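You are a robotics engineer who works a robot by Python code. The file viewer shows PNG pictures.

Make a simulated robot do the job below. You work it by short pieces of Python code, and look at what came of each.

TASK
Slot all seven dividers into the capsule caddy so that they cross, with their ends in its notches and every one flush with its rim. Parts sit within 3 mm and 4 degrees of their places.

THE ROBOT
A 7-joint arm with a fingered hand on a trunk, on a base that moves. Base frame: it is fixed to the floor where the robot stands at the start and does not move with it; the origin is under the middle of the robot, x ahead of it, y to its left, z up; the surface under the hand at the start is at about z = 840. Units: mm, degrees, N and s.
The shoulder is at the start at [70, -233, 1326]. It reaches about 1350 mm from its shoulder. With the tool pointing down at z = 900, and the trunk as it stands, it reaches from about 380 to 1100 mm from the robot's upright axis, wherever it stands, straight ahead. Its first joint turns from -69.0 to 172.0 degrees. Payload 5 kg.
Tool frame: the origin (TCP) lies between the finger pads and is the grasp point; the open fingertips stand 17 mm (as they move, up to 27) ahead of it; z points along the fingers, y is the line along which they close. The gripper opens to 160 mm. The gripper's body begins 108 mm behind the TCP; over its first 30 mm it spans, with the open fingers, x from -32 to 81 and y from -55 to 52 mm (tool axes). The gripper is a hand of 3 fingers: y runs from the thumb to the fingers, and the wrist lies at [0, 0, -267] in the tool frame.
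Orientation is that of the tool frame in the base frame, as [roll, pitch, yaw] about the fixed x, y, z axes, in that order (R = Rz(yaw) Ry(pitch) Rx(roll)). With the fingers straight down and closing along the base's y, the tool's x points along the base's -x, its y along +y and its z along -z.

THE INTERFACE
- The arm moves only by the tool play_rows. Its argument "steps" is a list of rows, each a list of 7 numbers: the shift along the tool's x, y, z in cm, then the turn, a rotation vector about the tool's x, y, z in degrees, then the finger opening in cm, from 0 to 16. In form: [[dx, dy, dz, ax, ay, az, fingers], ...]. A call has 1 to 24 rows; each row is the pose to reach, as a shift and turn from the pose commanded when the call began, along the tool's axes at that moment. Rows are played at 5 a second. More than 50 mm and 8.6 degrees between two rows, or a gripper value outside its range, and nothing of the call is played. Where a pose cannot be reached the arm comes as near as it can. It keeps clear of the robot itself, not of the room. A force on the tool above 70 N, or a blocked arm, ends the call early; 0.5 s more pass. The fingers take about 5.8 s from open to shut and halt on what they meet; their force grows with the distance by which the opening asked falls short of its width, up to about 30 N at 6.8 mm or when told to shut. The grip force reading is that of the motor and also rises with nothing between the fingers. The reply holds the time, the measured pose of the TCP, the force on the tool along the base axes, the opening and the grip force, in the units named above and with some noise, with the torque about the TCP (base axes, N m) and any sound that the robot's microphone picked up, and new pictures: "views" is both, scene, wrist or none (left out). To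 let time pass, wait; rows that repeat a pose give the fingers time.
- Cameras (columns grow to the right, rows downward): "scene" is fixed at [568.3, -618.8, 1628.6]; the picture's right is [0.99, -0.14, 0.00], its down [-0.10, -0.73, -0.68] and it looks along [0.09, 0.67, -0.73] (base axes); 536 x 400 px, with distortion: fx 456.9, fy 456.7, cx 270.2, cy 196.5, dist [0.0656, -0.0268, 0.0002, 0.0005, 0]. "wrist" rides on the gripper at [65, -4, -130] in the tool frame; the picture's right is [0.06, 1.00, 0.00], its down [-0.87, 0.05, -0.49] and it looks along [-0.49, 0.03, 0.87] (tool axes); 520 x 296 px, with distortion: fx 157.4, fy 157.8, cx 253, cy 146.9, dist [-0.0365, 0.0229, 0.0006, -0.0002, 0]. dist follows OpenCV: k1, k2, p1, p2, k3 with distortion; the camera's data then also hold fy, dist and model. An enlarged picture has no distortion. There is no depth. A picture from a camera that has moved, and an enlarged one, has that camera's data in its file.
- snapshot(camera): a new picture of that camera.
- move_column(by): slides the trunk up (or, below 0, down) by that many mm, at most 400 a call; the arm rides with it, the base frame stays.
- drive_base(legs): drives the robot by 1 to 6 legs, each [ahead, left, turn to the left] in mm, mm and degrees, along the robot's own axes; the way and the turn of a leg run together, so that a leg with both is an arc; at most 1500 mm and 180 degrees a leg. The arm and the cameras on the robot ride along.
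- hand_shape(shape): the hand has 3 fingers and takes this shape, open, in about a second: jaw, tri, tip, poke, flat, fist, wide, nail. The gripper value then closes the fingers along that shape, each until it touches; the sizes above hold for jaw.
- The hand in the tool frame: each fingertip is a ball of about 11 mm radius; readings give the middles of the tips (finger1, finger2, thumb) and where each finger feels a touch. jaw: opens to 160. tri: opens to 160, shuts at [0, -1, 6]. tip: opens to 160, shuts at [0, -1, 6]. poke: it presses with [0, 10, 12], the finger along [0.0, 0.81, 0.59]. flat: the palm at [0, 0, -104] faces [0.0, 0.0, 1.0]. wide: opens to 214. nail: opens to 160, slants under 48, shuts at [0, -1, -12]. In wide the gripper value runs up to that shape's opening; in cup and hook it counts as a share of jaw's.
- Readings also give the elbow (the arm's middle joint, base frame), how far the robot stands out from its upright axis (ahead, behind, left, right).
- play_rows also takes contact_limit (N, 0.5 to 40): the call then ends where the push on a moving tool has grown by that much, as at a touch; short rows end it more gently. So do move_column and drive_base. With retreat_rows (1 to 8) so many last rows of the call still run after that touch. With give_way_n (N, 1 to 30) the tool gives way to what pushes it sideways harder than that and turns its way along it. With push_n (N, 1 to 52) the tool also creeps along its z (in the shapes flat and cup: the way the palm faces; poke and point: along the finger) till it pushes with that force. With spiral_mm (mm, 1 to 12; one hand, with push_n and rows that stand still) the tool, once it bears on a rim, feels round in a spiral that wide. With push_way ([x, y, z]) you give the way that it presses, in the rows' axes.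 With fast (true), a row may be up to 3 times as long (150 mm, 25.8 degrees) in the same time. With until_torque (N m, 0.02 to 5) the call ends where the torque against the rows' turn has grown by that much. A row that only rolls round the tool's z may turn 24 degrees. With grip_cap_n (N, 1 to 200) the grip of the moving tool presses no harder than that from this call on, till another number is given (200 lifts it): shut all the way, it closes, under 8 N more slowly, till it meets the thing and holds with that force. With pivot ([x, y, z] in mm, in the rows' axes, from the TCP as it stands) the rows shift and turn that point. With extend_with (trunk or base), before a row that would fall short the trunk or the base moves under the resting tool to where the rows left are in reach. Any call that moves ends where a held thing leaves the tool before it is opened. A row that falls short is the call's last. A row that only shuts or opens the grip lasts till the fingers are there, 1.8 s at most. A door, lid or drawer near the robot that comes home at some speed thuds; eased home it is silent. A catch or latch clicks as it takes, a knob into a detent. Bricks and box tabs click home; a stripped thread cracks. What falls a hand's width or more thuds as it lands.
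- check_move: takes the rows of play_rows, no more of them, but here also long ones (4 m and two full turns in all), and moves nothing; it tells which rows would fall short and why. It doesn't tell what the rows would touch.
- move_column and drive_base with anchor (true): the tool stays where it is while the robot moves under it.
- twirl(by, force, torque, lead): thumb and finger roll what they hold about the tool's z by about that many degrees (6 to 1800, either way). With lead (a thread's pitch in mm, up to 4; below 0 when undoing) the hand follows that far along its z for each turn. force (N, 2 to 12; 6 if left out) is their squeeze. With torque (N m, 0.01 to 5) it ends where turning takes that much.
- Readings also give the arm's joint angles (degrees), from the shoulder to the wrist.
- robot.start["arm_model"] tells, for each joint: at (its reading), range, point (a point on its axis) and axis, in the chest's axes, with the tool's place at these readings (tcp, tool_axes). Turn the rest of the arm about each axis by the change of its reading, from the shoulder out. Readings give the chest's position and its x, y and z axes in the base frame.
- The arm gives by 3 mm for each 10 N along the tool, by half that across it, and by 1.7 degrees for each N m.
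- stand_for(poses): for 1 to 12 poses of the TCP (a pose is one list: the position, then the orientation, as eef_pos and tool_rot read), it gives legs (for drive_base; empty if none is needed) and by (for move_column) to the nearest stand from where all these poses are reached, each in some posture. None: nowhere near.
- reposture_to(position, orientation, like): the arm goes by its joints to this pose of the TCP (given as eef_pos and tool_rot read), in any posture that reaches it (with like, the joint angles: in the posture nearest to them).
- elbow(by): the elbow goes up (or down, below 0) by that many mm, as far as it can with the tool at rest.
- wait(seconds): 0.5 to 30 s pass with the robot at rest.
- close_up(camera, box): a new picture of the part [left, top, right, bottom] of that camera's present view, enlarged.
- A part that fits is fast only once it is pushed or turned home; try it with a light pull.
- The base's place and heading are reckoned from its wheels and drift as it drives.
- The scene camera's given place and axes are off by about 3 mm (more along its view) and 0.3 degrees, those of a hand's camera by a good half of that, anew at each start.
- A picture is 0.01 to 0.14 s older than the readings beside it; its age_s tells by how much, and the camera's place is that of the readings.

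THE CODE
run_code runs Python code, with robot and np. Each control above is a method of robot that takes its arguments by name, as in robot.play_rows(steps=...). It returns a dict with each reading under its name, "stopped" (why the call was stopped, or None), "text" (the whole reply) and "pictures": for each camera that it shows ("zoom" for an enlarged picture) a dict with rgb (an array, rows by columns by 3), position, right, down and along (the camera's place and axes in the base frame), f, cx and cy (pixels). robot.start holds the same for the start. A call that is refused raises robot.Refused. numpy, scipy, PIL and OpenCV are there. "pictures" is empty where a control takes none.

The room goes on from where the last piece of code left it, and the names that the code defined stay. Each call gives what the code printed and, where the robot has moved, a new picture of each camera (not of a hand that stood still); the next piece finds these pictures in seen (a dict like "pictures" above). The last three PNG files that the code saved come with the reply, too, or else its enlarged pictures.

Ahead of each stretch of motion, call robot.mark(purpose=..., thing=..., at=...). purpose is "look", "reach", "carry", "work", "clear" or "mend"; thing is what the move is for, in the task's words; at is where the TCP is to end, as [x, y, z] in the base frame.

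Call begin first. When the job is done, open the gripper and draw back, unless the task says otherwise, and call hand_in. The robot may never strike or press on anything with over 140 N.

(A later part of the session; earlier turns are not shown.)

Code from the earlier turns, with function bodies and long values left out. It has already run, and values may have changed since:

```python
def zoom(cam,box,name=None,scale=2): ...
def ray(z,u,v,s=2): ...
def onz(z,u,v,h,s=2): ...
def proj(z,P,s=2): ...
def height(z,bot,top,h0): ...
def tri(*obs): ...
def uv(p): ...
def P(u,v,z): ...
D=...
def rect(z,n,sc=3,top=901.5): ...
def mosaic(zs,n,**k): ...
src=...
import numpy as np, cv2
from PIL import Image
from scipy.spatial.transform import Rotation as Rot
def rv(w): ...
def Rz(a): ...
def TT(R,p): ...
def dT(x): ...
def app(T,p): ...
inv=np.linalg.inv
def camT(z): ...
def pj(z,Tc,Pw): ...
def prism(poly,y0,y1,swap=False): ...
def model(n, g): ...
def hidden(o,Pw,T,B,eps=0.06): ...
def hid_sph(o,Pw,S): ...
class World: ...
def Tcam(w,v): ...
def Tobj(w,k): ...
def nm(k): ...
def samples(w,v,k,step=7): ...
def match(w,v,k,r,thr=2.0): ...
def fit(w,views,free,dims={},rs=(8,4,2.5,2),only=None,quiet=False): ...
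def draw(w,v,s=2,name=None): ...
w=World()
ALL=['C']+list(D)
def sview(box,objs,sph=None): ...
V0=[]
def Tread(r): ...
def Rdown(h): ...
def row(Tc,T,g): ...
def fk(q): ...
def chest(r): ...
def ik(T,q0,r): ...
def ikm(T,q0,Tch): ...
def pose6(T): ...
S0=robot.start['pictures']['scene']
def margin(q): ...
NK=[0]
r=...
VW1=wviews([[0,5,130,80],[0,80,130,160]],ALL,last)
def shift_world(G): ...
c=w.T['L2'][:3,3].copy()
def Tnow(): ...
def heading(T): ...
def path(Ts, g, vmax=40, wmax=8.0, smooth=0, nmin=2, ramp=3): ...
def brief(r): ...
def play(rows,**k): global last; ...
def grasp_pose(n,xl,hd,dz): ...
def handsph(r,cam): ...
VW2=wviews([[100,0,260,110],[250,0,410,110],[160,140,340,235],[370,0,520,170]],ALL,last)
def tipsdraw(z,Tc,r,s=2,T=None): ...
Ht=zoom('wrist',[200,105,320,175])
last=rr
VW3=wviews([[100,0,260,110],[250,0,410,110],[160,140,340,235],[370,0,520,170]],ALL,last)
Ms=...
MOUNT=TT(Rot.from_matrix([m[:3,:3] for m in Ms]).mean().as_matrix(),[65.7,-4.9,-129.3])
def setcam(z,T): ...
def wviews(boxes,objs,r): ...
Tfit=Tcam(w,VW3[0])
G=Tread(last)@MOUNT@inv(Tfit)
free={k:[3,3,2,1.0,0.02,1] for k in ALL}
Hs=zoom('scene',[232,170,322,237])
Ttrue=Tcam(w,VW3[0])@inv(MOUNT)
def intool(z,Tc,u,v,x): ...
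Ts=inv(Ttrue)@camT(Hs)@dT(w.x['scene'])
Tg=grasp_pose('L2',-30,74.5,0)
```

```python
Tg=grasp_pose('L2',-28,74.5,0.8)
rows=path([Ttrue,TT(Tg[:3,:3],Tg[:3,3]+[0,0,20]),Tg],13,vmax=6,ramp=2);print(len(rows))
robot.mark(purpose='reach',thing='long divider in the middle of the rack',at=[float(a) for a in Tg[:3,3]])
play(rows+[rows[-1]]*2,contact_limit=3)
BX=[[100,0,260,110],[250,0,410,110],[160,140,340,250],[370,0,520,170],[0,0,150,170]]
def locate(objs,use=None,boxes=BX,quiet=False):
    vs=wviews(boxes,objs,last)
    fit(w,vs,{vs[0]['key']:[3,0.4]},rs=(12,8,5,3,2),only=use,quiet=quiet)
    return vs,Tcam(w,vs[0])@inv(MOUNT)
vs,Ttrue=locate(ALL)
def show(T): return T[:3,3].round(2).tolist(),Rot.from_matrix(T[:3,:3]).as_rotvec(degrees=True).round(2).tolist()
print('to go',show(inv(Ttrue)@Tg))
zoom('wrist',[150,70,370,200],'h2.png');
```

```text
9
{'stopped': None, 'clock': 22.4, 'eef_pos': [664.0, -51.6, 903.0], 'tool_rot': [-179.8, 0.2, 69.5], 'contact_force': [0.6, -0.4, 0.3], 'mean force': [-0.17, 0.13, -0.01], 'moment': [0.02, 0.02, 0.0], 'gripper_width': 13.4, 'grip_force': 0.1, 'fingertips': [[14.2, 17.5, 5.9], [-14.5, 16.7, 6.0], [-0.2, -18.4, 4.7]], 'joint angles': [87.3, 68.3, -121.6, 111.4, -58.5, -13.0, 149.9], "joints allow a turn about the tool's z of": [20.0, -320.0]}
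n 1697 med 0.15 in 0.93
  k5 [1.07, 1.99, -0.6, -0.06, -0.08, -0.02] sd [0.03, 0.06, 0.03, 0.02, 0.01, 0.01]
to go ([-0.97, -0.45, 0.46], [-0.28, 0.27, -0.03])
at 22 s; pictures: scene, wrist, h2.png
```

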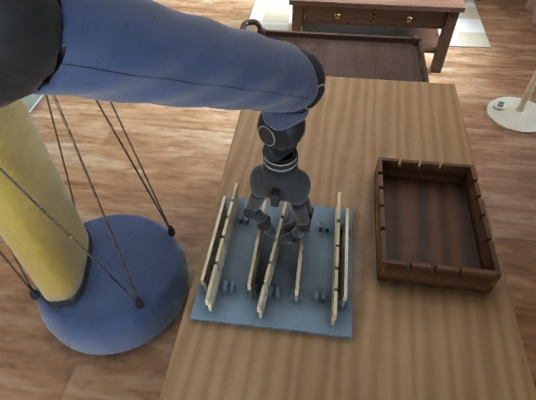

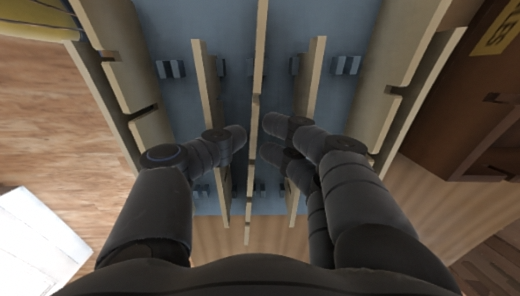

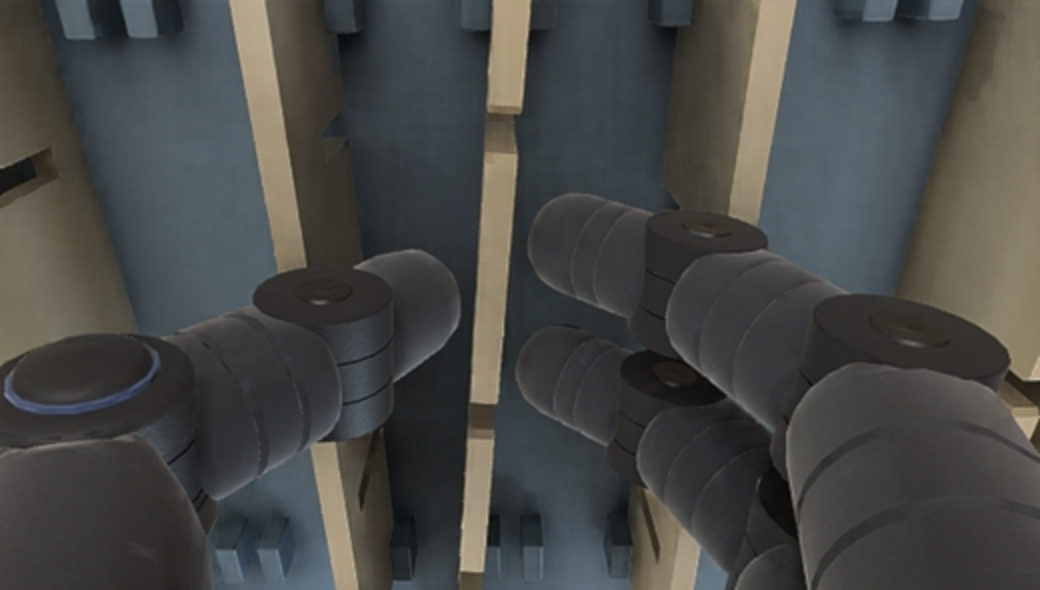

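```python
rw=[0,-0.02,0.08,0,0,0]
play([rw+[0.0]]*4,grip_cap_n=18)
print(last['text'])
def measure(n,objs,boxes=BX,quiet=False,prior=[2,1.5],rs=(12,8,5,3,2)):
    vs,Tt=locate(objs,[o for o in objs if o!=n],boxes,quiet)
    if n in HELD: w.T[n]=Tt@HELD[n]
    fit(w,vs,{n:prior},rs=rs,only=[n],quiet=quiet)
    HELD[n]=inv(Tt)@w.T[n]
    return vs,Tt
HELD={}
RACK={k:w.T[k].copy() for k in w.T}
vs,Ttrue=measure('L2',ALL)
print(HELD['L2'])
```

```text
{'stopped': None, 'clock': 24.1, 'eef_pos': [664.1, -51.9, 902.1], 'tool_rot': [-179.9, 0.2, 69.5], 'contact_force': [1.1, 0.6, 0.5], 'mean force': [1.1, 0.13, 0.05], 'moment': [-0.04, -0.06, -0.01], 'gripper_width': 3.4, 'grip_force': 17.7, 'fingertips': [[15.0, 10.4, 5.3], [-14.7, 11.3, 5.9], [0.1, -11.3, 4.1]], 'touch': [[15.0, 3.0, 5.2], [-14.1, 2.3, 5.4], [-0.7, -2.9, 4.3]], 'joint angles': [87.2, 68.3, -121.6, 111.4, -58.4, -13.2, 149.9], "joints allow a turn about the tool's z of": [20.0, -320.0]}
clock: 24.1
eef_pos: [664.1, -51.9, 902.1]
tool_rot: [-179.9, 0.2, 69.5]
contact_force: [1.1, 0.6, 0.5]
mean force: [1.1, 0.13, 0.05]
moment: [-0.04, -0.06, -0.01]
gripper_width: 3.4
grip_force: 17.7
shape: jaw
fingertips: [[15.0, 10.4, 5.3], [-14.7, 11.3, 5.9], [0.1, -11.3, 4.1]]
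touch: [[15.0, 3.0, 5.2], [-14.1, 2.3, 5.4], [-0.7, -2.9, 4.3]]
joint angles: [87.2, 68.3, -121.6, 111.4, -58.4, -13.2, 149.9]
elbow: [406.1, -298.4, 1492.9]
joints allow a turn about the tool's z of: [20.0, -320.0]
trunk travel left (down, up): [-916.0, 24.0]
robot x, y, heading: [99.4, 445.8, -0.7]
stands out: [652.0, 280.0, 280.0, 846.0]
chest position: [109.3, 437.5, 1524.9]
chest axes: [[1.0, -0.0063, -0.0035], [0.0064, 1.0, 0.0058], [0.0035, -0.0058, 1.0]]
n 1065 med 0.12 in 0.97
  k6 [0.93, 1.54, -0.46, -0.05, -0.09, -0.04] sd [0.05, 0.07, 0.03, 0.03, 0.01, 0.01]
n 586 med 0.16 in 0.95
  L2 [-2.23, -0.2, 3.53, 0.24, 1.31, 0.05] sd [0.12, 0.03, 0.27, 0.04, 0.16, 0.01]
[[ -1.     0.    -0.03 -26.86]
 [  0.     1.    -0.01  -0.66]
 [  0.03  -0.01  -1.    -3.42]
 [  0.     0.     0.     1.  ]]
at 24 s; pictures: scene, wrist, 081_zoom.png, 082_zoom.png, 083_zoom.png
```

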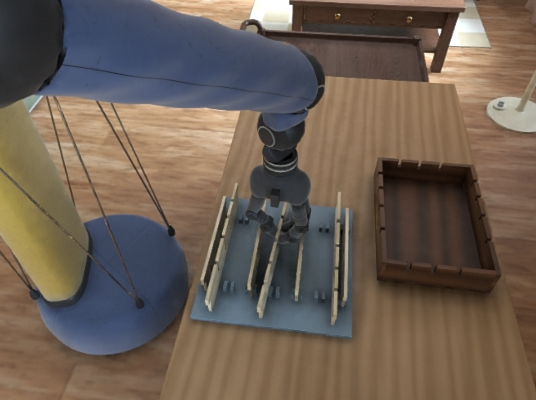

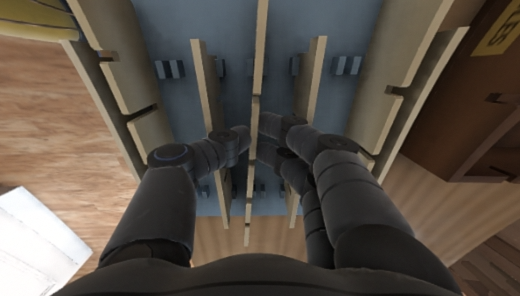

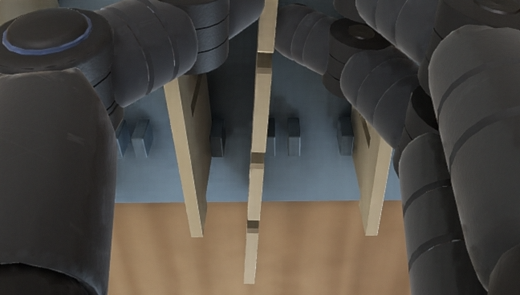

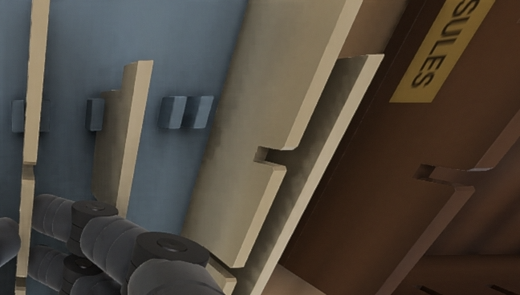

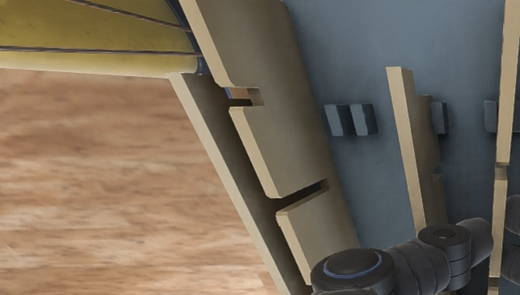

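```python
def sviews(pts,objs):
    sp=handsph(last,'scene');q=pj(S0,camT(S0)@dT(w.x['scene']),np.array(pts))[0];out=[]
    for u,v in q:
        u=np.clip(u-44,0,536-89);v=np.clip(v-33,0,400-66);out.append(sview([u,v,u+89,v+66],objs,sp))
    return out
def sheet(vs,name='o1.png',nc=2):
    ims=[draw(w,v,1) for v in vs];hh=max(i.shape[0] for i in ims)
    ims=[np.pad(i,((0,hh-i.shape[0]),(0,536-i.shape[1]),(0,0))) for i in ims]
    while len(ims)%nc: ims.append(ims[0]*0)
    Image.fromarray(np.vstack([np.hstack(ims[i:i+nc]) for i in range(0,len(ims),nc)])).save(name)
def endpts(n):
    L=(105 if n[0]=='L' else 55);return app(w.T[n],[[-L,0,-25],[L,0,-25]])
w.T['L2']=RACK['L2'].copy()
ss=sviews(endpts('L2'),ALL)
fit(w,ss,{'L2':[1,0.5]},rs=(12,8,5),only=['L2'])
fit(w,vs+ss,{'L2':[2,1]},rs=(3,2),only=['L2'])
HELD['L2']=inv(Ttrue)@w.T['L2'];print(show(inv(RACK['L2'])@w.T['L2']),HELD['L2'])
sheet(ss+[vs[0],vs[2]])
```

```text
n 212 med 0.11 in 0.86
  L2 [-0.18, -0.1, -0.38, 0.04, 0.01, 0.03] sd [0.5, 0.11, 0.71, 0.05, 0.13, 0.02]
n 773 med 0.26 in 0.88
  L2 [0.09, 0.04, 0.64, 0.04, 0.24, -0.01] sd [0.07, 0.02, 0.13, 0.03, 0.1, 0.01]
([-0.1, -0.06, 0.26], [0.08, 0.26, 0.02]) [[ -1.     0.    -0.01 -28.97]
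 [  0.     1.    -0.01  -0.51]
 [  0.01  -0.01  -1.    -0.14]
 [  0.     0.     0.     1.  ]]
at 24 s; pictures: o1.png
```

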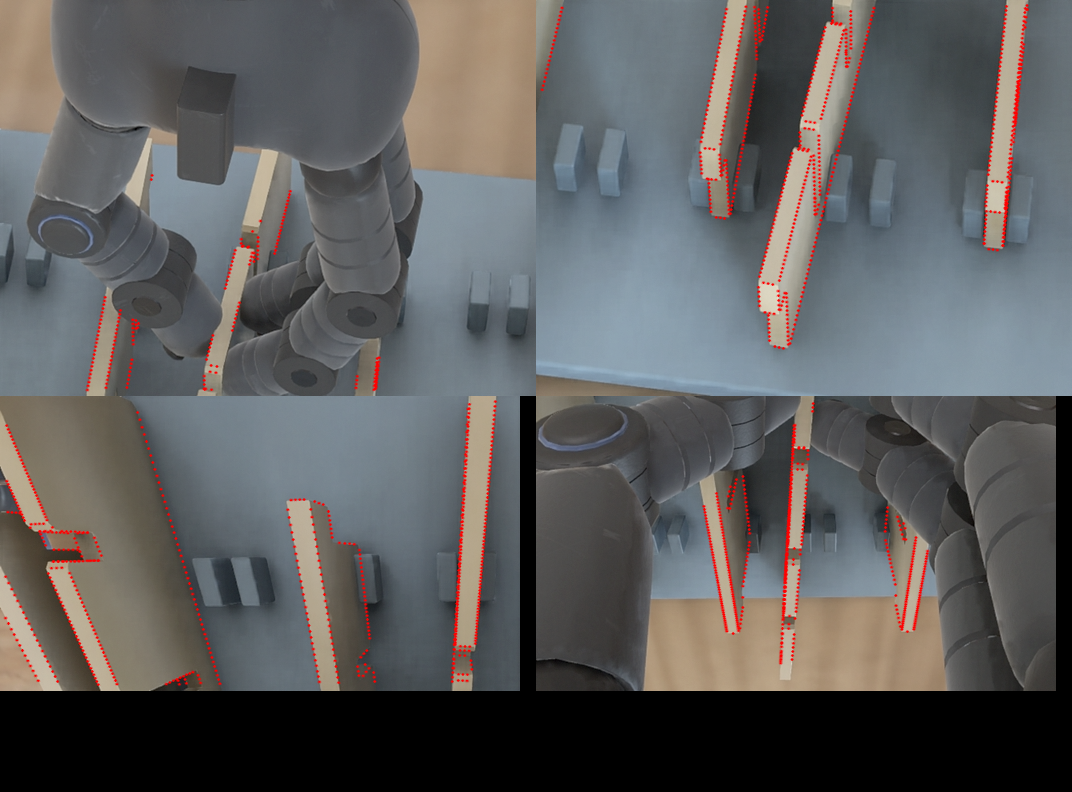

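```python
src=src.replace("wt=np.clip(G[i,j][ok]/8,0.3,1))","wt=np.clip(G[i,j][ok]/8,0.3,1)*np.minimum(1,(np.bincount(I[ok])[I[ok]]/4.)**-0.35))");exec(src[src.index('def match'):])
_hs=handsph
def handsph(r,cam):
    S=_hs(r,cam)
    if cam=='wrist': S[-4:,:3]=app(Tread(r),[[-5,y,-122] for y in (-40,-20,0,20,40)])
    return S
def up(T,d): return TT(T[:3,:3],T[:3,3]+[0,0,d])
def goal(n):
    i={'L2':'u1','L1':'u2','L3':'u3','S2':'v1','S3':'v2','S1':'v3','S4':'v4'}[n]
    return w.T['C']@(TT(Rz(90),[w.g[i],0,0]) if n[0]=='L' else TT(np.eye(3),[0,w.g[i],0]))
def measure(n,boxes=BX,extra=[],quiet=False,rs=(12,8,5)):
    w.T[n]=Tread(last)@HELD[n]
    vs,Tt=locate(ALL,[o for o in ALL if o!=n],boxes,quiet)
    w.T[n]=Tt@HELD[n];H0=HELD[n]
    ss=sviews(list(endpts(n))+list(extra),ALL);t=w.g['t']
    fit(w,vs+ss,{n:[1.5,1.5]},rs=rs,only=[n],quiet=True)
    fit(w,vs+ss,{n:[2,1]},dims={'t':0.2},rs=(4,3,2),only=[n],quiet=quiet);w.g['t']=t
    HELD[n]=inv(Tt)@w.T[n];print('change in grip',show(inv(H0)@HELD[n]),'TCP in part',inv(HELD[n])[:3,3])
    sheet(ss+vs[:4]);return Tt,vs,ss
robot.mark(purpose='carry',thing='first long divider',at=[float(a) for a in (goal('L2')@inv(HELD['L2']))[:3,3]])
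rows=path([Ttrue,up(Ttrue,76)],0,vmax=18);play(rows)
Ttrue,vs,ss=measure('L2')
```

```text
{'stopped': None, 'clock': 25.8, 'eef_pos': [662.6, -51.2, 979.6], 'tool_rot': [-179.8, 0.2, 69.5], 'contact_force': [-1.0, -0.2, -0.6], 'moment': [0.05, 0.0, -0.01], 'gripper_width': 2.9, 'grip_force': 17.7, 'fingertips': [[15.0, 10.4, 5.3], [-14.7, 11.3, 5.9], [0.1, -11.3, 4.1]], 'touch': [[15.3, 2.6, 6.3], [-14.6, 3.8, 5.8], [0.2, -3.1, 3.4]], 'joint angles': [93.5, 71.4, -119.3, 116.4, -66.3, -10.5, 152.7], "joints allow a turn about the tool's z of": [20.0, -320.0]}
Traceback (most recent call last):
  File "code27", line 14, in measure
    vs,Tt=locate(ALL,[o for o in ALL if o!=n],boxes,quiet)
          ~~~~~~^^^^^^^^^^^^^^^^^^^^^^^^^^^^^^^^^^^^^^^^^^
  File "code24", line 8, in locate
    vs=wviews(boxes,objs,last)
  File "code22", line 6, in wviews
    NK[0]+=1;key='k%d'%NK[0];w.x[key]=np.zeros(6);sp=handsph(r,'wrist');out=[]
                                                     ~~~~~~~^^^^^^^^^^^
  File "code27", line 6, in handsph
    if cam=='wrist': S[-4:,:3]=app(Tread(r),[[-5,y,-122] for y in (-40,-20,0,20,40)])
                     ~^^^^^^^^
ValueError: could not broadcast input array from shape (5,3) into shape (4,3)
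at 26 s; pictures: scene, wrist
```

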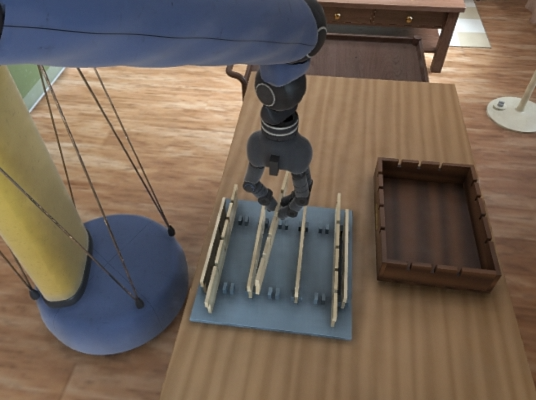

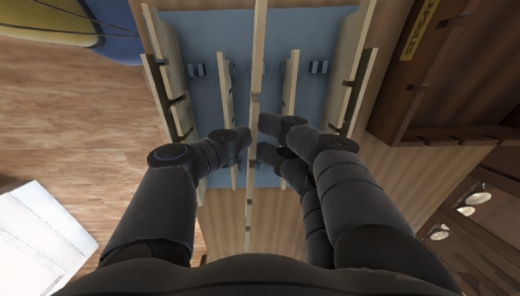

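```python
def handsph(r,cam):
    S=_hs(r,cam)
    if cam=='wrist': S[-5:,:3]=app(Tread(r),[[-5,y,-122] for y in (-40,-20,0,20,40)])
    return S
Ttrue,vs,ss=measure('L2')
```

```text
n 967 med 0.13 in 0.96
  k8 [0.95, -2.66, -2.5, -0.03, -0.11, 0.09] sd [0.16, 0.22, 0.12, 0.06, 0.03, 0.02]
n 771 med 0.28 in 0.81
  L2 [0.27, 0.01, 0.25, 0.02, -0.05, 0.01] sd [0.1, 0.03, 0.15, 0.06, 0.11, 0.01]
{'t': np.float64(6.03)}
change in grip ([1.07, 0.18, -0.64], [-2.6, -1.8, 0.09]) TCP in part [-30.02   0.36   1.2 ]
at 26 s; pictures: o1.png
```

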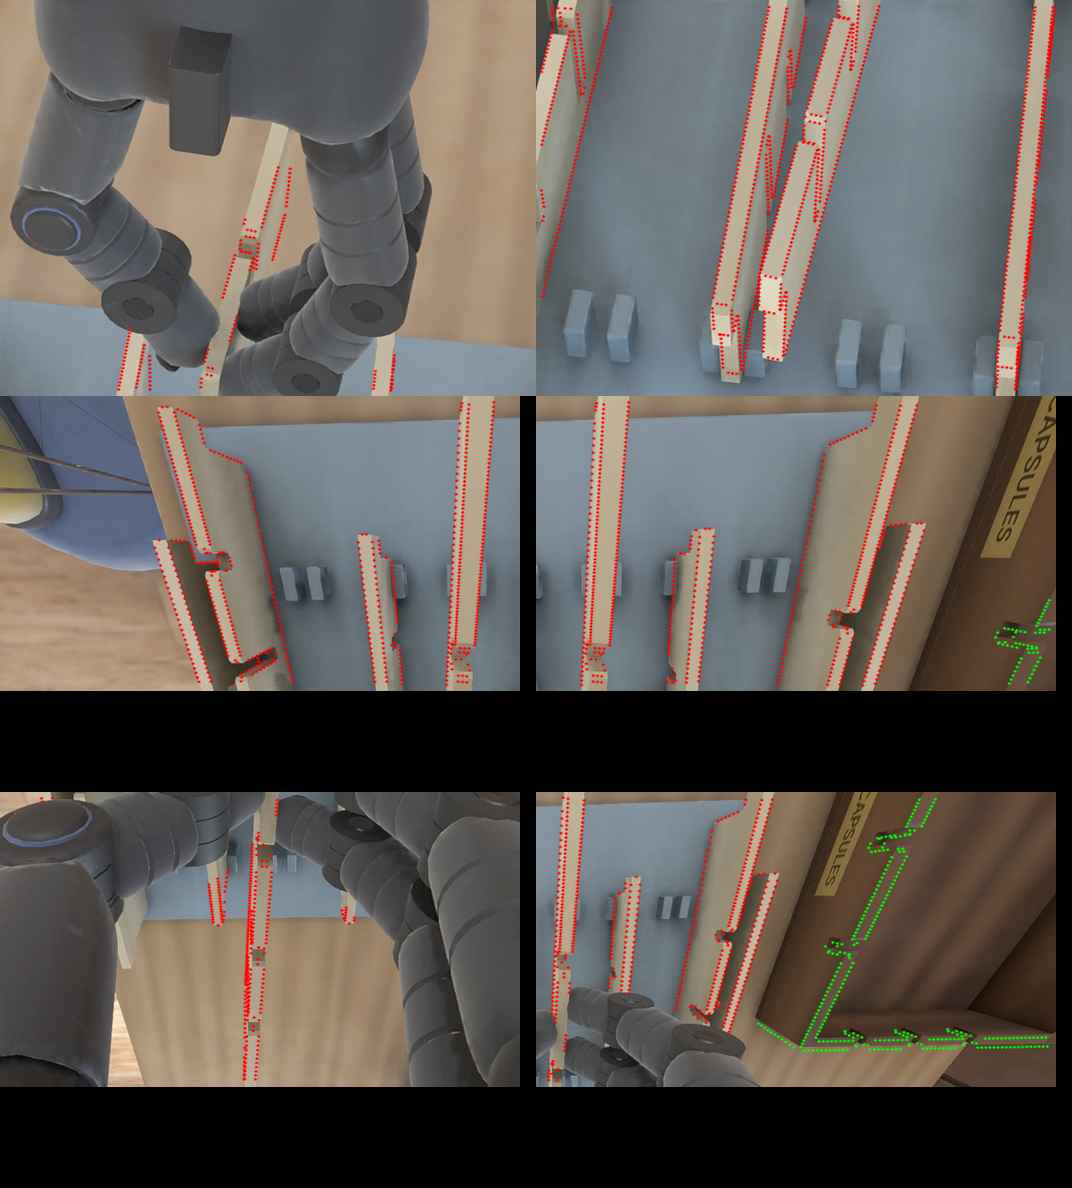

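```python
inrack=[k for k in D if k!='L2']
sr=sviews([P(560,0,880),P(740,0,880),P(560,200,880),P(760,200,880),P(910,120,890),P(920,330,890)],ALL)
def ffree(objs,s=3): return {k:([s,s,0.02,0.01,0.01,0.5] if k=='C' else [s,s,0.05,0.7,0.02,0.5]) for k in objs}
fit(w,sr,ffree(inrack+['C']),rs=(14,10,6,3,2),only=inrack+['C'])
fit(w,sr+vs,{**ffree(inrack+['C'],1),vs[0]['key']:[3,0.4]},rs=(14,10,6,3,2),only=inrack+['C'])
Ttrue=Tcam(w,vs[0])@inv(MOUNT)
fit(w,vs+ss,{'L2':[2,1.5]},rs=(12,8,5,3,2),only=['L2'])
HELD['L2']=inv(Ttrue)@w.T['L2'];print(inv(HELD['L2']),Rot.from_matrix(w.T['L2'][:3,:3]).as_euler('xyz',degrees=True))
for k in inrack+['C']: print(k,show(inv(RACK[k])@w.T[k]))
sheet(ss+vs[:4]);sheet(sr,'o2.png')
```

```text
n 1944 med 0.13 in 0.94
  S1 [-3.94, 0.27, -0.0, -0.03, 0.0, 0.14] sd [0.17, 0.05, 0.05, 0.12, 0.02, 0.03]
  L1 [-3.83, 0.23, -0.0, -0.0, 0.0, 0.14] sd [0.1, 0.04, 0.05, 0.08, 0.02, 0.02]
  S2 [3.78, -0.21, -0.0, 0.07, 0.0, 0.13] sd [0.18, 0.05, 0.05, 0.09, 0.02, 0.03]
  S3 [-3.48, 0.25, -0.0, 0.03, -0.0, 0.17] sd [0.2, 0.06, 0.05, 0.09, 0.02, 0.03]
  L3 [3.42, -0.27, -0.0, 0.03, -0.0, 0.19] sd [0.09, 0.03, 0.05, 0.07, 0.02, 0.02]
  S4 [3.33, -0.27, -0.0, 0.06, -0.0, 0.22] sd [0.18, 0.05, 0.05, 0.08, 0.02, 0.03]
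  C [-0.02, -0.04, 0.0, 0.0, 0.0, -0.0] sd [0.03, 0.05, 0.02, 0.01, 0.01, 0.01]
n 2976 med 0.13 in 0.95
  S1 [-0.03, -0.02, -0.01, -0.01, 0.0, -0.01] sd [0.11, 0.05, 0.05, 0.11, 0.02, 0.03]
  L1 [-0.04, -0.0, 0.0, 0.02, 0.0, 0.0] sd [0.08, 0.03, 0.05, 0.07, 0.02, 0.02]
  S2 [-0.09, -0.03, -0.0, 0.01, 0.0, 0.01] sd [0.14, 0.04, 0.05, 0.08, 0.02, 0.02]
  S3 [-0.02, -0.01, 0.0, 0.0, -0.0, -0.01] sd [0.13, 0.05, 0.05, 0.08, 0.02, 0.03]
  L3 [0.02, 0.0, 0.01, 0.01, 0.0, -0.01] sd [0.07, 0.03, 0.05, 0.07, 0.02, 0.01]
  S4 [0.04, 0.01, 0.01, -0.01, 0.0, -0.01] sd [0.13, 0.04, 0.05, 0.08, 0.02, 0.02]
  C [-0.0, 0.01, -0.0, 0.0, 0.0, 0.0] sd [0.03, 0.04, 0.02, 0.01, 0.01, 0.01]
  k8 [0.14, 0.46, -0.66, -0.04, 0.03, 0.01] sd [0.17, 0.23, 0.13, 0.06, 0.03, 0.02]
n 799 med 0.22 in 0.91
  L2 [2.38, 0.06, 0.9, 0.01, -1.32, 0.19] sd [0.06, 0.02, 0.09, 0.06, 0.07, 0.01]
[[ -1.     0.    -0.04 -28.73]
 [  0.     1.     0.04   0.17]
 [  0.05   0.04  -1.     0.82]
 [  0.     0.     0.     1.  ]] [  -2.57   -2.82 -110.22]
S1 ([-3.97, 0.25, -0.01], [-0.03, 0.0, 0.13])
L1 ([-3.87, 0.22, 0.0], [0.02, 0.0, 0.14])
S2 ([3.69, -0.24, -0.0], [0.08, 0.0, 0.14])
S3 ([-3.5, 0.24, 0.0], [0.04, -0.0, 0.15])
L3 ([3.44, -0.27, 0.0], [0.04, -0.0, 0.18])
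S4 ([3.38, -0.26, 0.01], [0.05, 0.0, 0.21])
C ([-0.02, -0.03, -0.0], [0.0, 0.0, 0.0])
at 26 s; pictures: o1.png, o2.png
```

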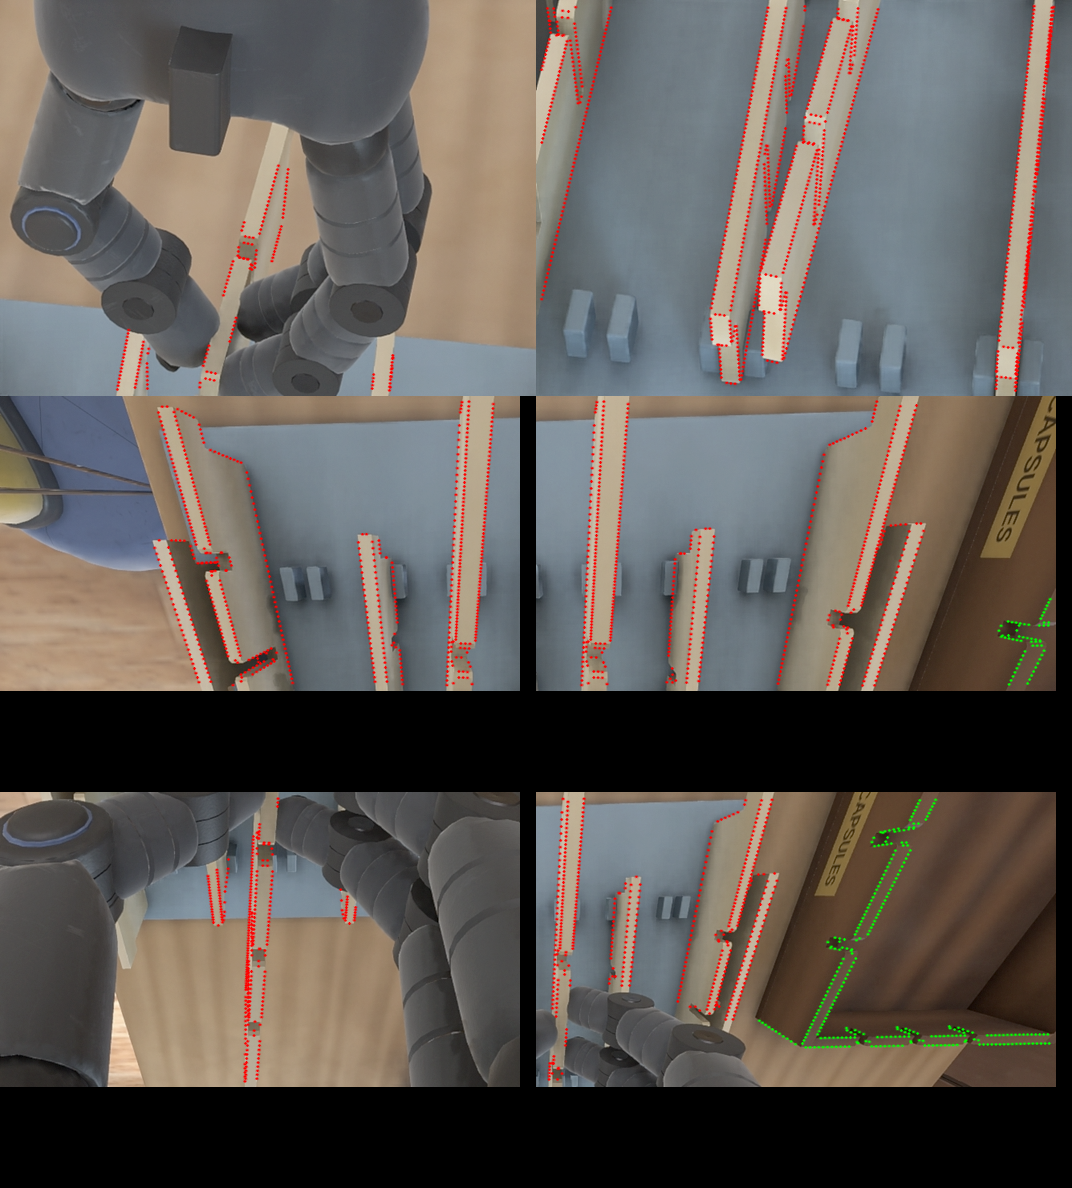

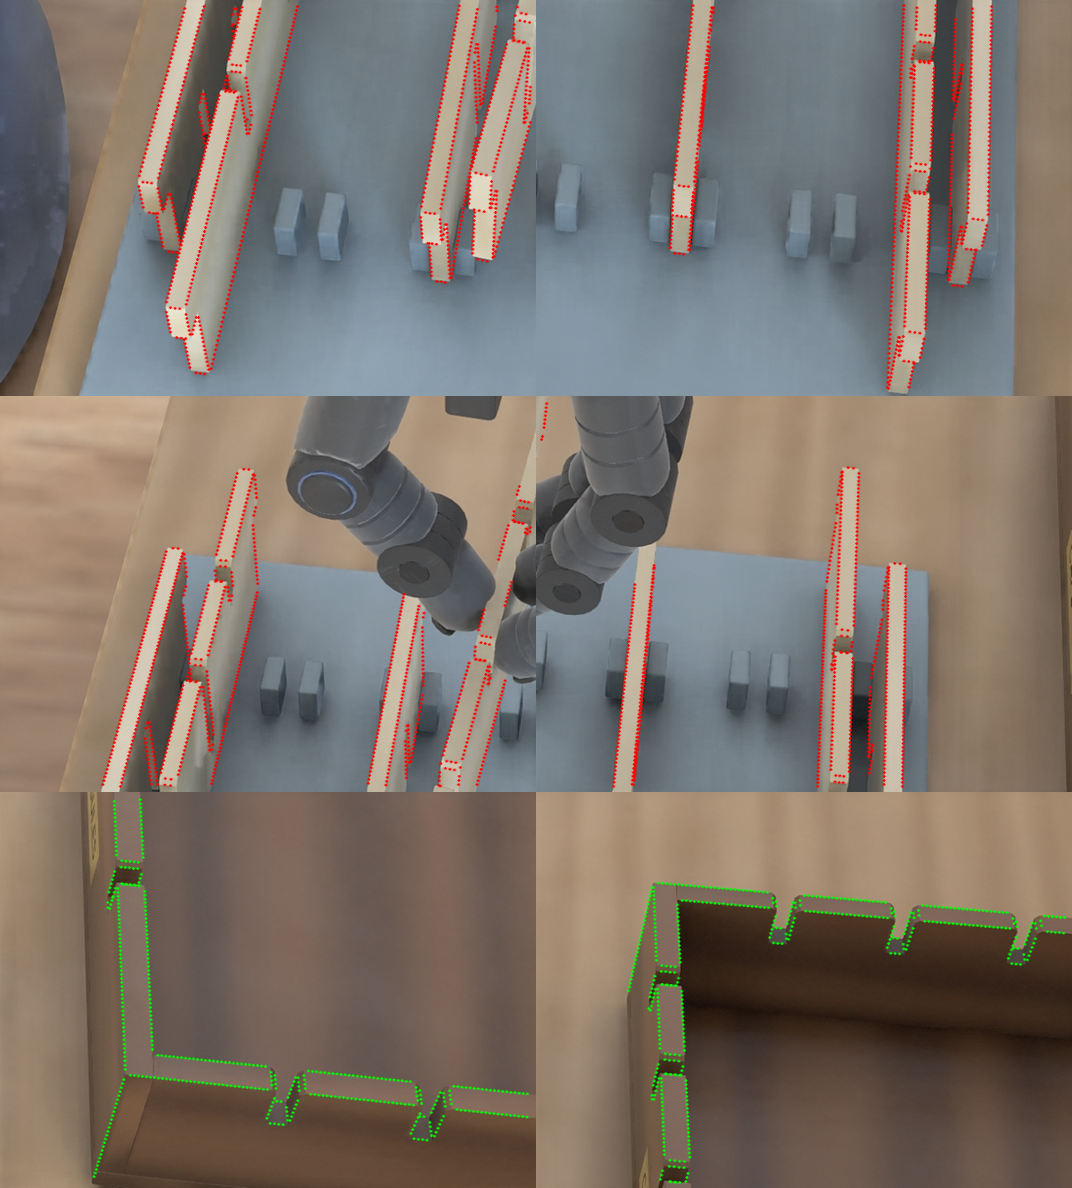

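```python
def tgt(n,h): return up(goal(n),h)@inv(HELD[n])
placed=[]
def measure(n,boxes=BX,quiet=True,rs=(12,8,5)):
    w.T[n]=Tread(last)@HELD[n];H0=HELD[n]
    vs=wviews(boxes,ALL,last);key=vs[0]['key']
    L=(125 if n[0]=='L' else 70)
    ss=sviews(list(endpts(n))+list(app(goal(n),[[-L,0,-10],[L,0,-10]])),ALL)
    fit(w,vs,{key:[3,0.4]},rs=(14,10,6,3),only=['C']+placed,quiet=True)
    w.T[n]=Tcam(w,vs[0])@inv(MOUNT)@HELD[n];C0=w.T['C'].copy()
    fit(w,vs+ss,{**ffree(['C']+placed,1),key:[3,0.4]},rs=(6,4,3,2),only=['C']+placed,quiet=quiet)
    Tt=Tcam(w,vs[0])@inv(MOUNT);w.T[n]=Tt@HELD[n];t=w.g['t']
    fit(w,vs+ss,{n:[1.5,1.5]},rs=rs,only=[n],quiet=True)
    fit(w,vs+ss,{n:[2,1]},dims={'t':0.2},rs=(4,3,2),only=[n]);w.g['t']=t
    HELD[n]=inv(Tt)@w.T[n];print('key',w.x[key],'caddy moved',show(inv(C0)@w.T['C']));print('change in grip',show(inv(H0)@HELD[n]),'TCP in part',inv(HELD[n])[:3,3])
    err(n);sheet(ss+vs[:4]);return Tt,vs,ss
def err(n):
    d=inv(goal(n))@w.T[n];L=(w.g['LL'] if n[0]=='L' else w.g['LS'])/2-9
    print(n,'from its place',show(d),'lower corners',app(d,[[-L,0,-56],[L,0,-56]]).round(2).tolist())
Th=tgt('L2',66)
rows=path([Ttrue,Th],0,wmax=8.5,ramp=3);print(len(rows));ck=robot.check_move(steps=rows);print(ck['text'])
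if 'every row' in ck['text']:
    play(rows);Ttrue,vs,ss=measure('L2')
```

```text
24
would fall short: row 23, 24 (row 23: joint 5, 7 at its end (1 is at the shoulder); short by 2.0 mm and 138.0 degrees; another posture of the arm reaches the last pose; with extend_with the robot looks for a place from which the rows are in reach)
fingertips at the last pose, as now bent (base frame): [[913.0, -70.0, 966.0], [921.0, -41.0, 965.0], [939.0, -62.0, 967.0]]
at 26 s; pictures: scene, wrist
```

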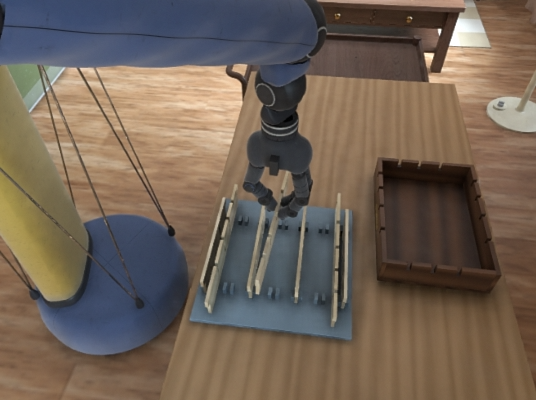

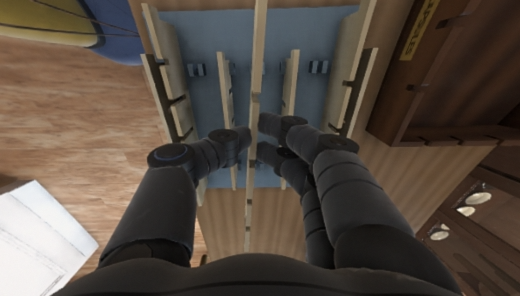

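```python
_path=path
def path(*a,**k):
    rows=_path(*a,**k);prev=np.zeros(3)
    for r_ in rows:
        v=np.array(r_[3:6]);n=np.linalg.norm(v)
        if n>90 and v@prev<0: v=v*(1-360/n);r_[3:6]=[float(x) for x in v]
        prev=v
    return rows
rows=path([Ttrue,Th],0,wmax=8.5,ramp=3);print(len(rows));ck=robot.check_move(steps=rows);print(ck['text'])
if 'every row' in ck['text']:
    play(rows);Ttrue,vs,ss=measure('L2')
```

```text
24
every row is in reach
fingertips at the last pose, as now bent (base frame): [[913.0, -70.0, 966.0], [921.0, -41.0, 965.0], [939.0, -62.0, 967.0]]
{'stopped': None, 'clock': 31.1, 'eef_pos': [926.8, -59.0, 971.2], 'tool_rot': [177.6, -2.5, -106.2], 'contact_force': [0.5, -0.3, -0.6], 'moment': [-0.03, 0.02, 0.02], 'gripper_width': 2.9, 'grip_force': 18.2, 'fingertips': [[15.0, 10.4, 5.3], [-14.7, 11.3, 5.9], [0.1, -11.3, 4.1]], 'touch': [[14.8, 3.0, 5.0], [-15.7, 3.3, 6.2], [-0.4, -3.5, 4.5]], 'joint angles': [95.2, 45.4, -125.4, 77.9, -63.0, 9.6, -40.7], "joints allow a turn about the tool's z of": [220.0, -140.0]}
n 871 med 0.14 in 0.93
  L2 [0.01, -0.01, -0.04, -0.02, 0.0, -0.01] sd [0.07, 0.03, 0.09, 0.05, 0.06, 0.01]
{'t': np.float64(5.98)}
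key [-0.83  0.64 -0.77  0.04 -0.02 -0.17] caddy moved ([0.01, -0.01, -0.0], [-0.0, 0.0, -0.03])
change in grip ([-0.02, 0.13, -0.01], [-0.69, 0.01, -0.01]) TCP in part [-28.71   0.03   0.82]
L2 from its place ([-1.9, -0.15, 66.3], [-0.78, -0.04, -0.14]) lower corners [[-141.39, -0.58, 10.19], [137.68, -1.25, 10.41]]
at 31 s; pictures: scene, wrist, o1.png
```

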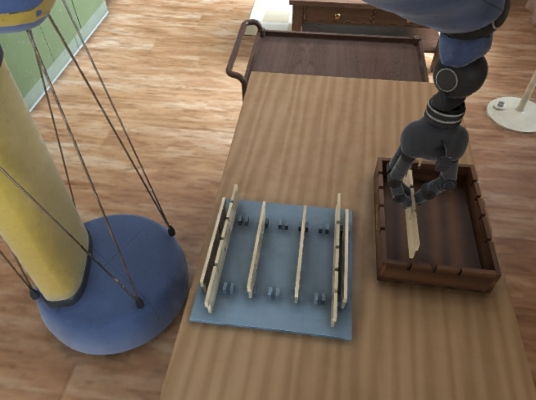

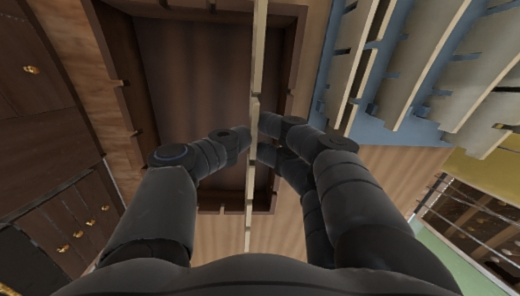

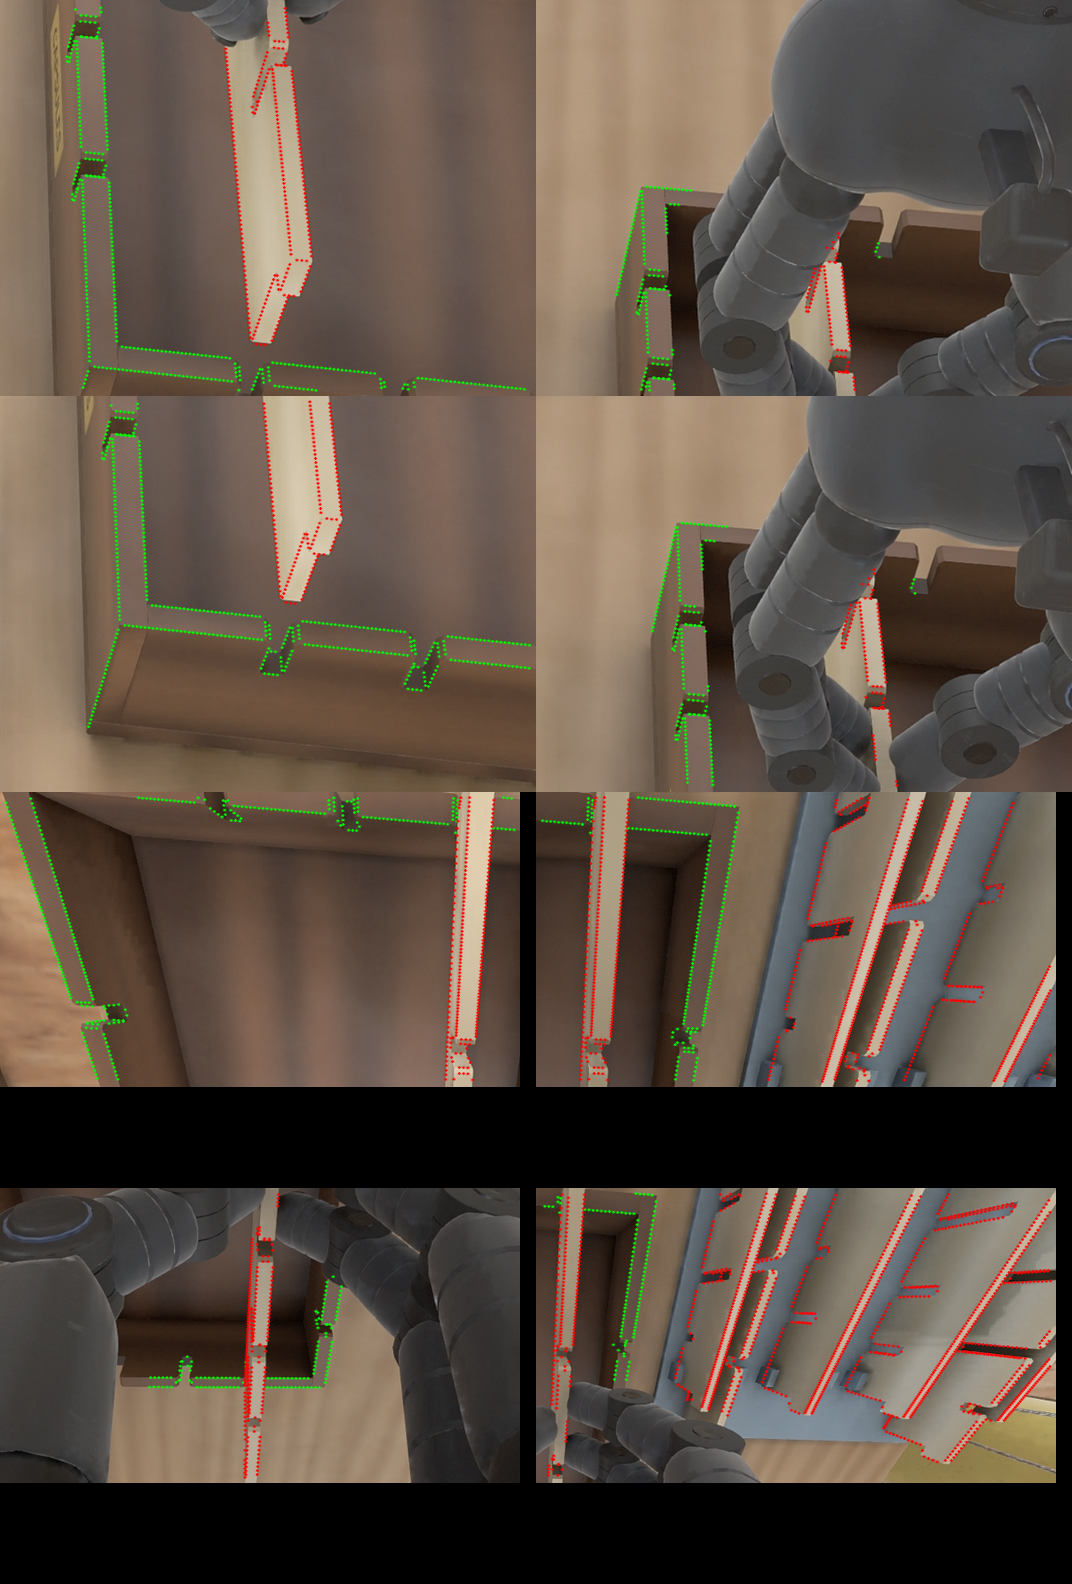

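```python
def lower(n,hs,cl=3,g=0,v=5):
    rows=path([Ttrue]+[tgt(n,h) for h in hs],g,vmax=v,wmax=1,ramp=2);return play(rows,contact_limit=cl)
lower('L2',[59,44]);Ttrue,vs,ss=measure('L2')
```

```text
{'stopped': None, 'clock': 32.6, 'eef_pos': [929.3, -56.9, 949.2], 'tool_rot': [177.0, -2.6, -105.6], 'contact_force': [0.0, 0.1, -1.3], 'moment': [-0.01, 0.04, -0.01], 'gripper_width': 3.4, 'grip_force': 18.0, 'fingertips': [[15.3, 10.3, 5.8], [-14.7, 11.3, 5.9], [0.1, -11.3, 4.1]], 'touch': [[15.7, 3.1, 4.2], [-14.7, 3.0, 6.8], [0.3, -2.3, 4.2]], 'joint angles': [93.2, 44.3, -125.4, 76.0, -61.9, 9.9, -41.6], "joints allow a turn about the tool's z of": [220.0, -140.0]}
n 858 med 0.12 in 0.94
  L2 [0.02, -0.02, -0.06, -0.01, 0.02, -0.02] sd [0.06, 0.03, 0.1, 0.05, 0.07, 0.02]
{'t': np.float64(5.99)}
key [ 0.28 -0.44 -0.01  0.   -0.11 -0.07] caddy moved ([-0.01, 0.01, -0.0], [-0.0, 0.0, 0.0])
change in grip ([0.07, 0.0, -0.27], [0.22, 0.23, 0.25]) TCP in part [-28.79   0.15   0.98]
L2 from its place ([0.3, -0.88, 42.92], [-0.0, 0.24, 0.54]) lower corners [[-139.46, -2.18, -12.5], [139.59, 0.42, -13.66]]
at 33 s; pictures: scene, wrist, o1.png
```

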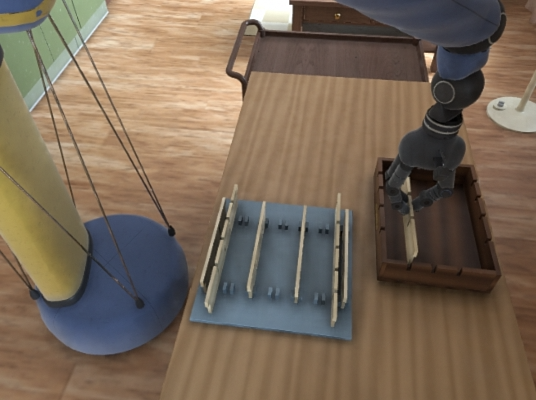

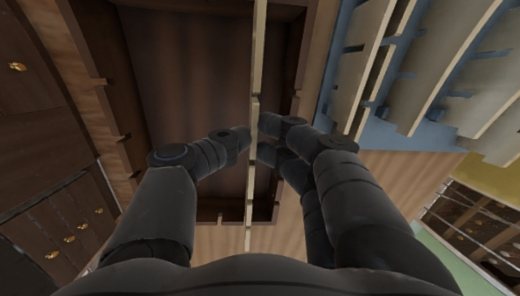

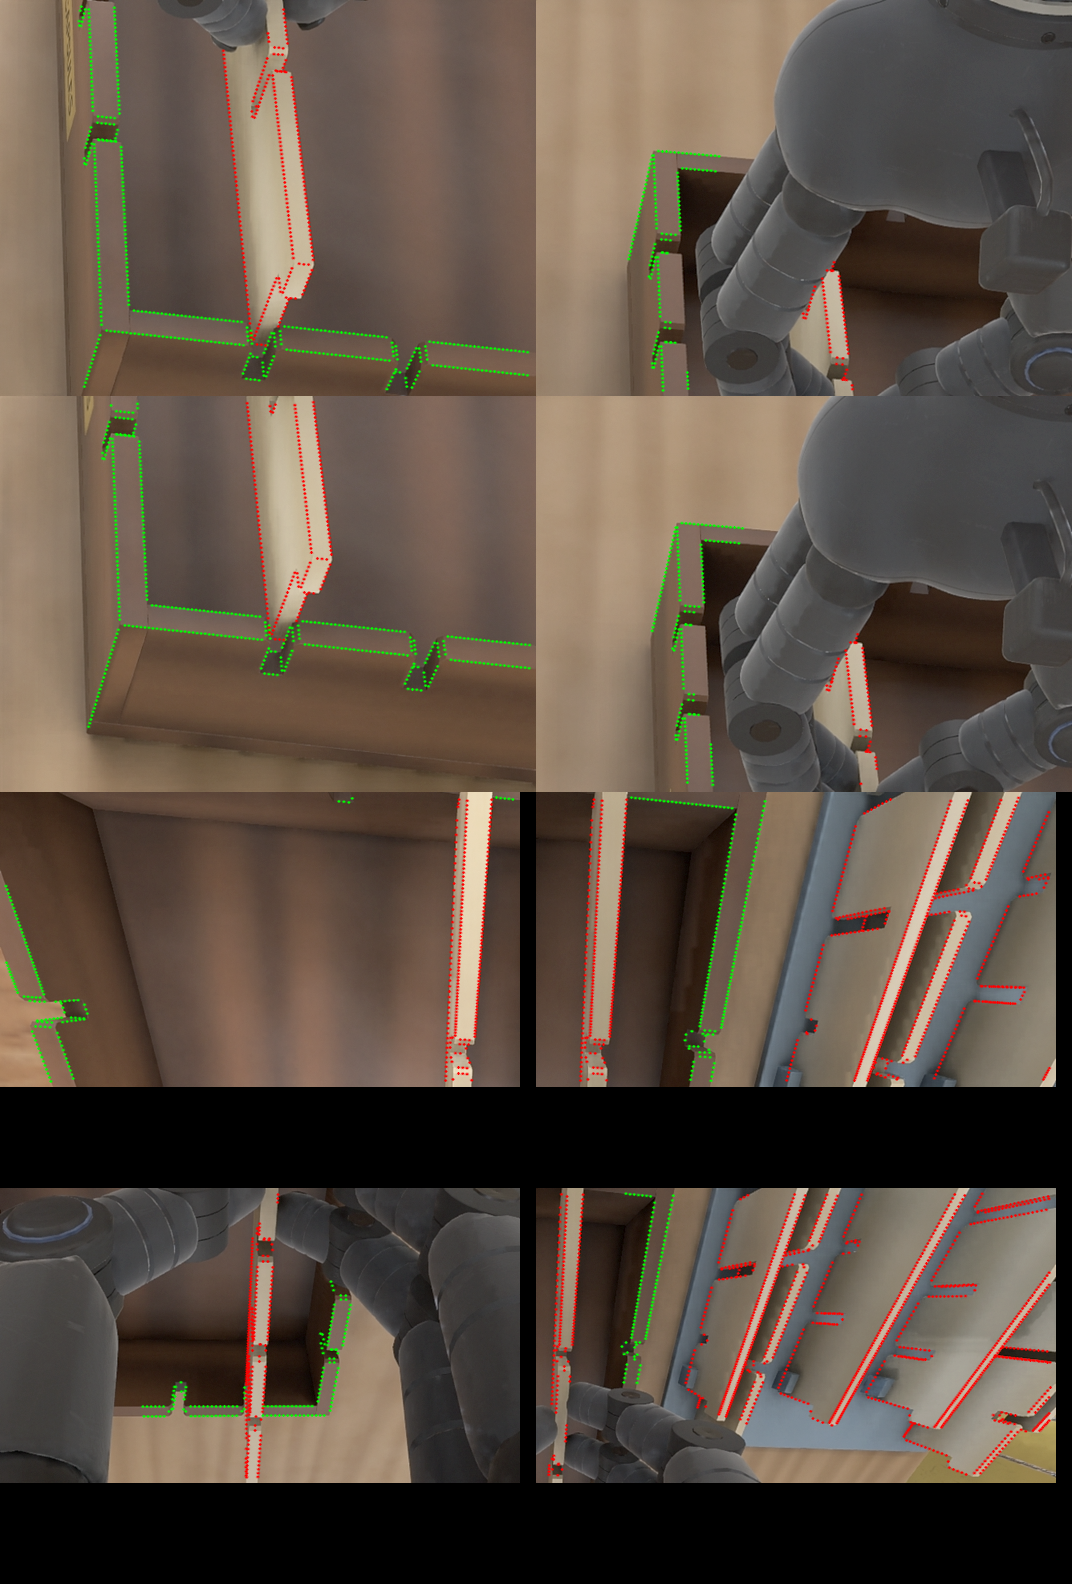

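```python
def lower(n,hs,cl=3,g=0,v=5,gain=0.8):
    d=inv(goal(n))@w.T[n];e=np.r_[d[0,3],d[1,3],0,Rot.from_matrix(d[:3,:3]).as_rotvec(degrees=True)]*(1-gain)
    rows=path([Ttrue]+[up(goal(n),h)@dT(e)@inv(HELD[n]) for h in hs],g,vmax=v,wmax=1,ramp=2);return play(rows,contact_limit=cl)
_sheet=sheet
def sheet(vs,name='o1.png',nc=2):
    _sheet([vs[i] for i in (2,3,5,6)] if len(vs)==8 else vs,name,nc)
lower('L2',[22]);Ttrue,vs,ss=measure('L2')
```

```text
{'stopped': None, 'clock': 34.2, 'eef_pos': [928.6, -57.0, 927.8], 'tool_rot': [177.0, -2.6, -106.1], 'contact_force': [0.6, 0.0, -0.8], 'moment': [0.01, -0.04, 0.03], 'gripper_width': 3.4, 'grip_force': 18.1, 'fingertips': [[15.3, 10.3, 5.8], [-14.7, 11.3, 5.9], [0.1, -11.3, 4.1]], 'touch': [[15.4, 3.3, 4.9], [-15.8, 2.3, 6.0], [-0.1, -3.4, 3.5]], 'joint angles': [91.4, 43.8, -125.2, 74.6, -60.9, 9.7, -41.5], "joints allow a turn about the tool's z of": [220.0, -140.0]}
n 843 med 0.13 in 0.94
  L2 [0.04, -0.02, -0.03, -0.01, 0.01, -0.02] sd [0.07, 0.03, 0.1, 0.06, 0.06, 0.02]
{'t': np.float64(5.98)}
key [ 0.45 -0.16 -0.78 -0.03 -0.1  -0.05] caddy moved ([0.01, -0.02, 0.0], [-0.0, 0.0, -0.0])
change in grip ([-0.17, -0.13, 0.44], [0.09, -0.02, -0.09]) TCP in part [-28.62   0.24   0.55]
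L2 from its place ([-0.17, -0.44, 22.83], [0.1, 0.18, -0.06]) lower corners [[-139.88, -0.19, -32.72], [139.18, -0.49, -33.61]]
at 34 s; pictures: scene, wrist, o1.png
```

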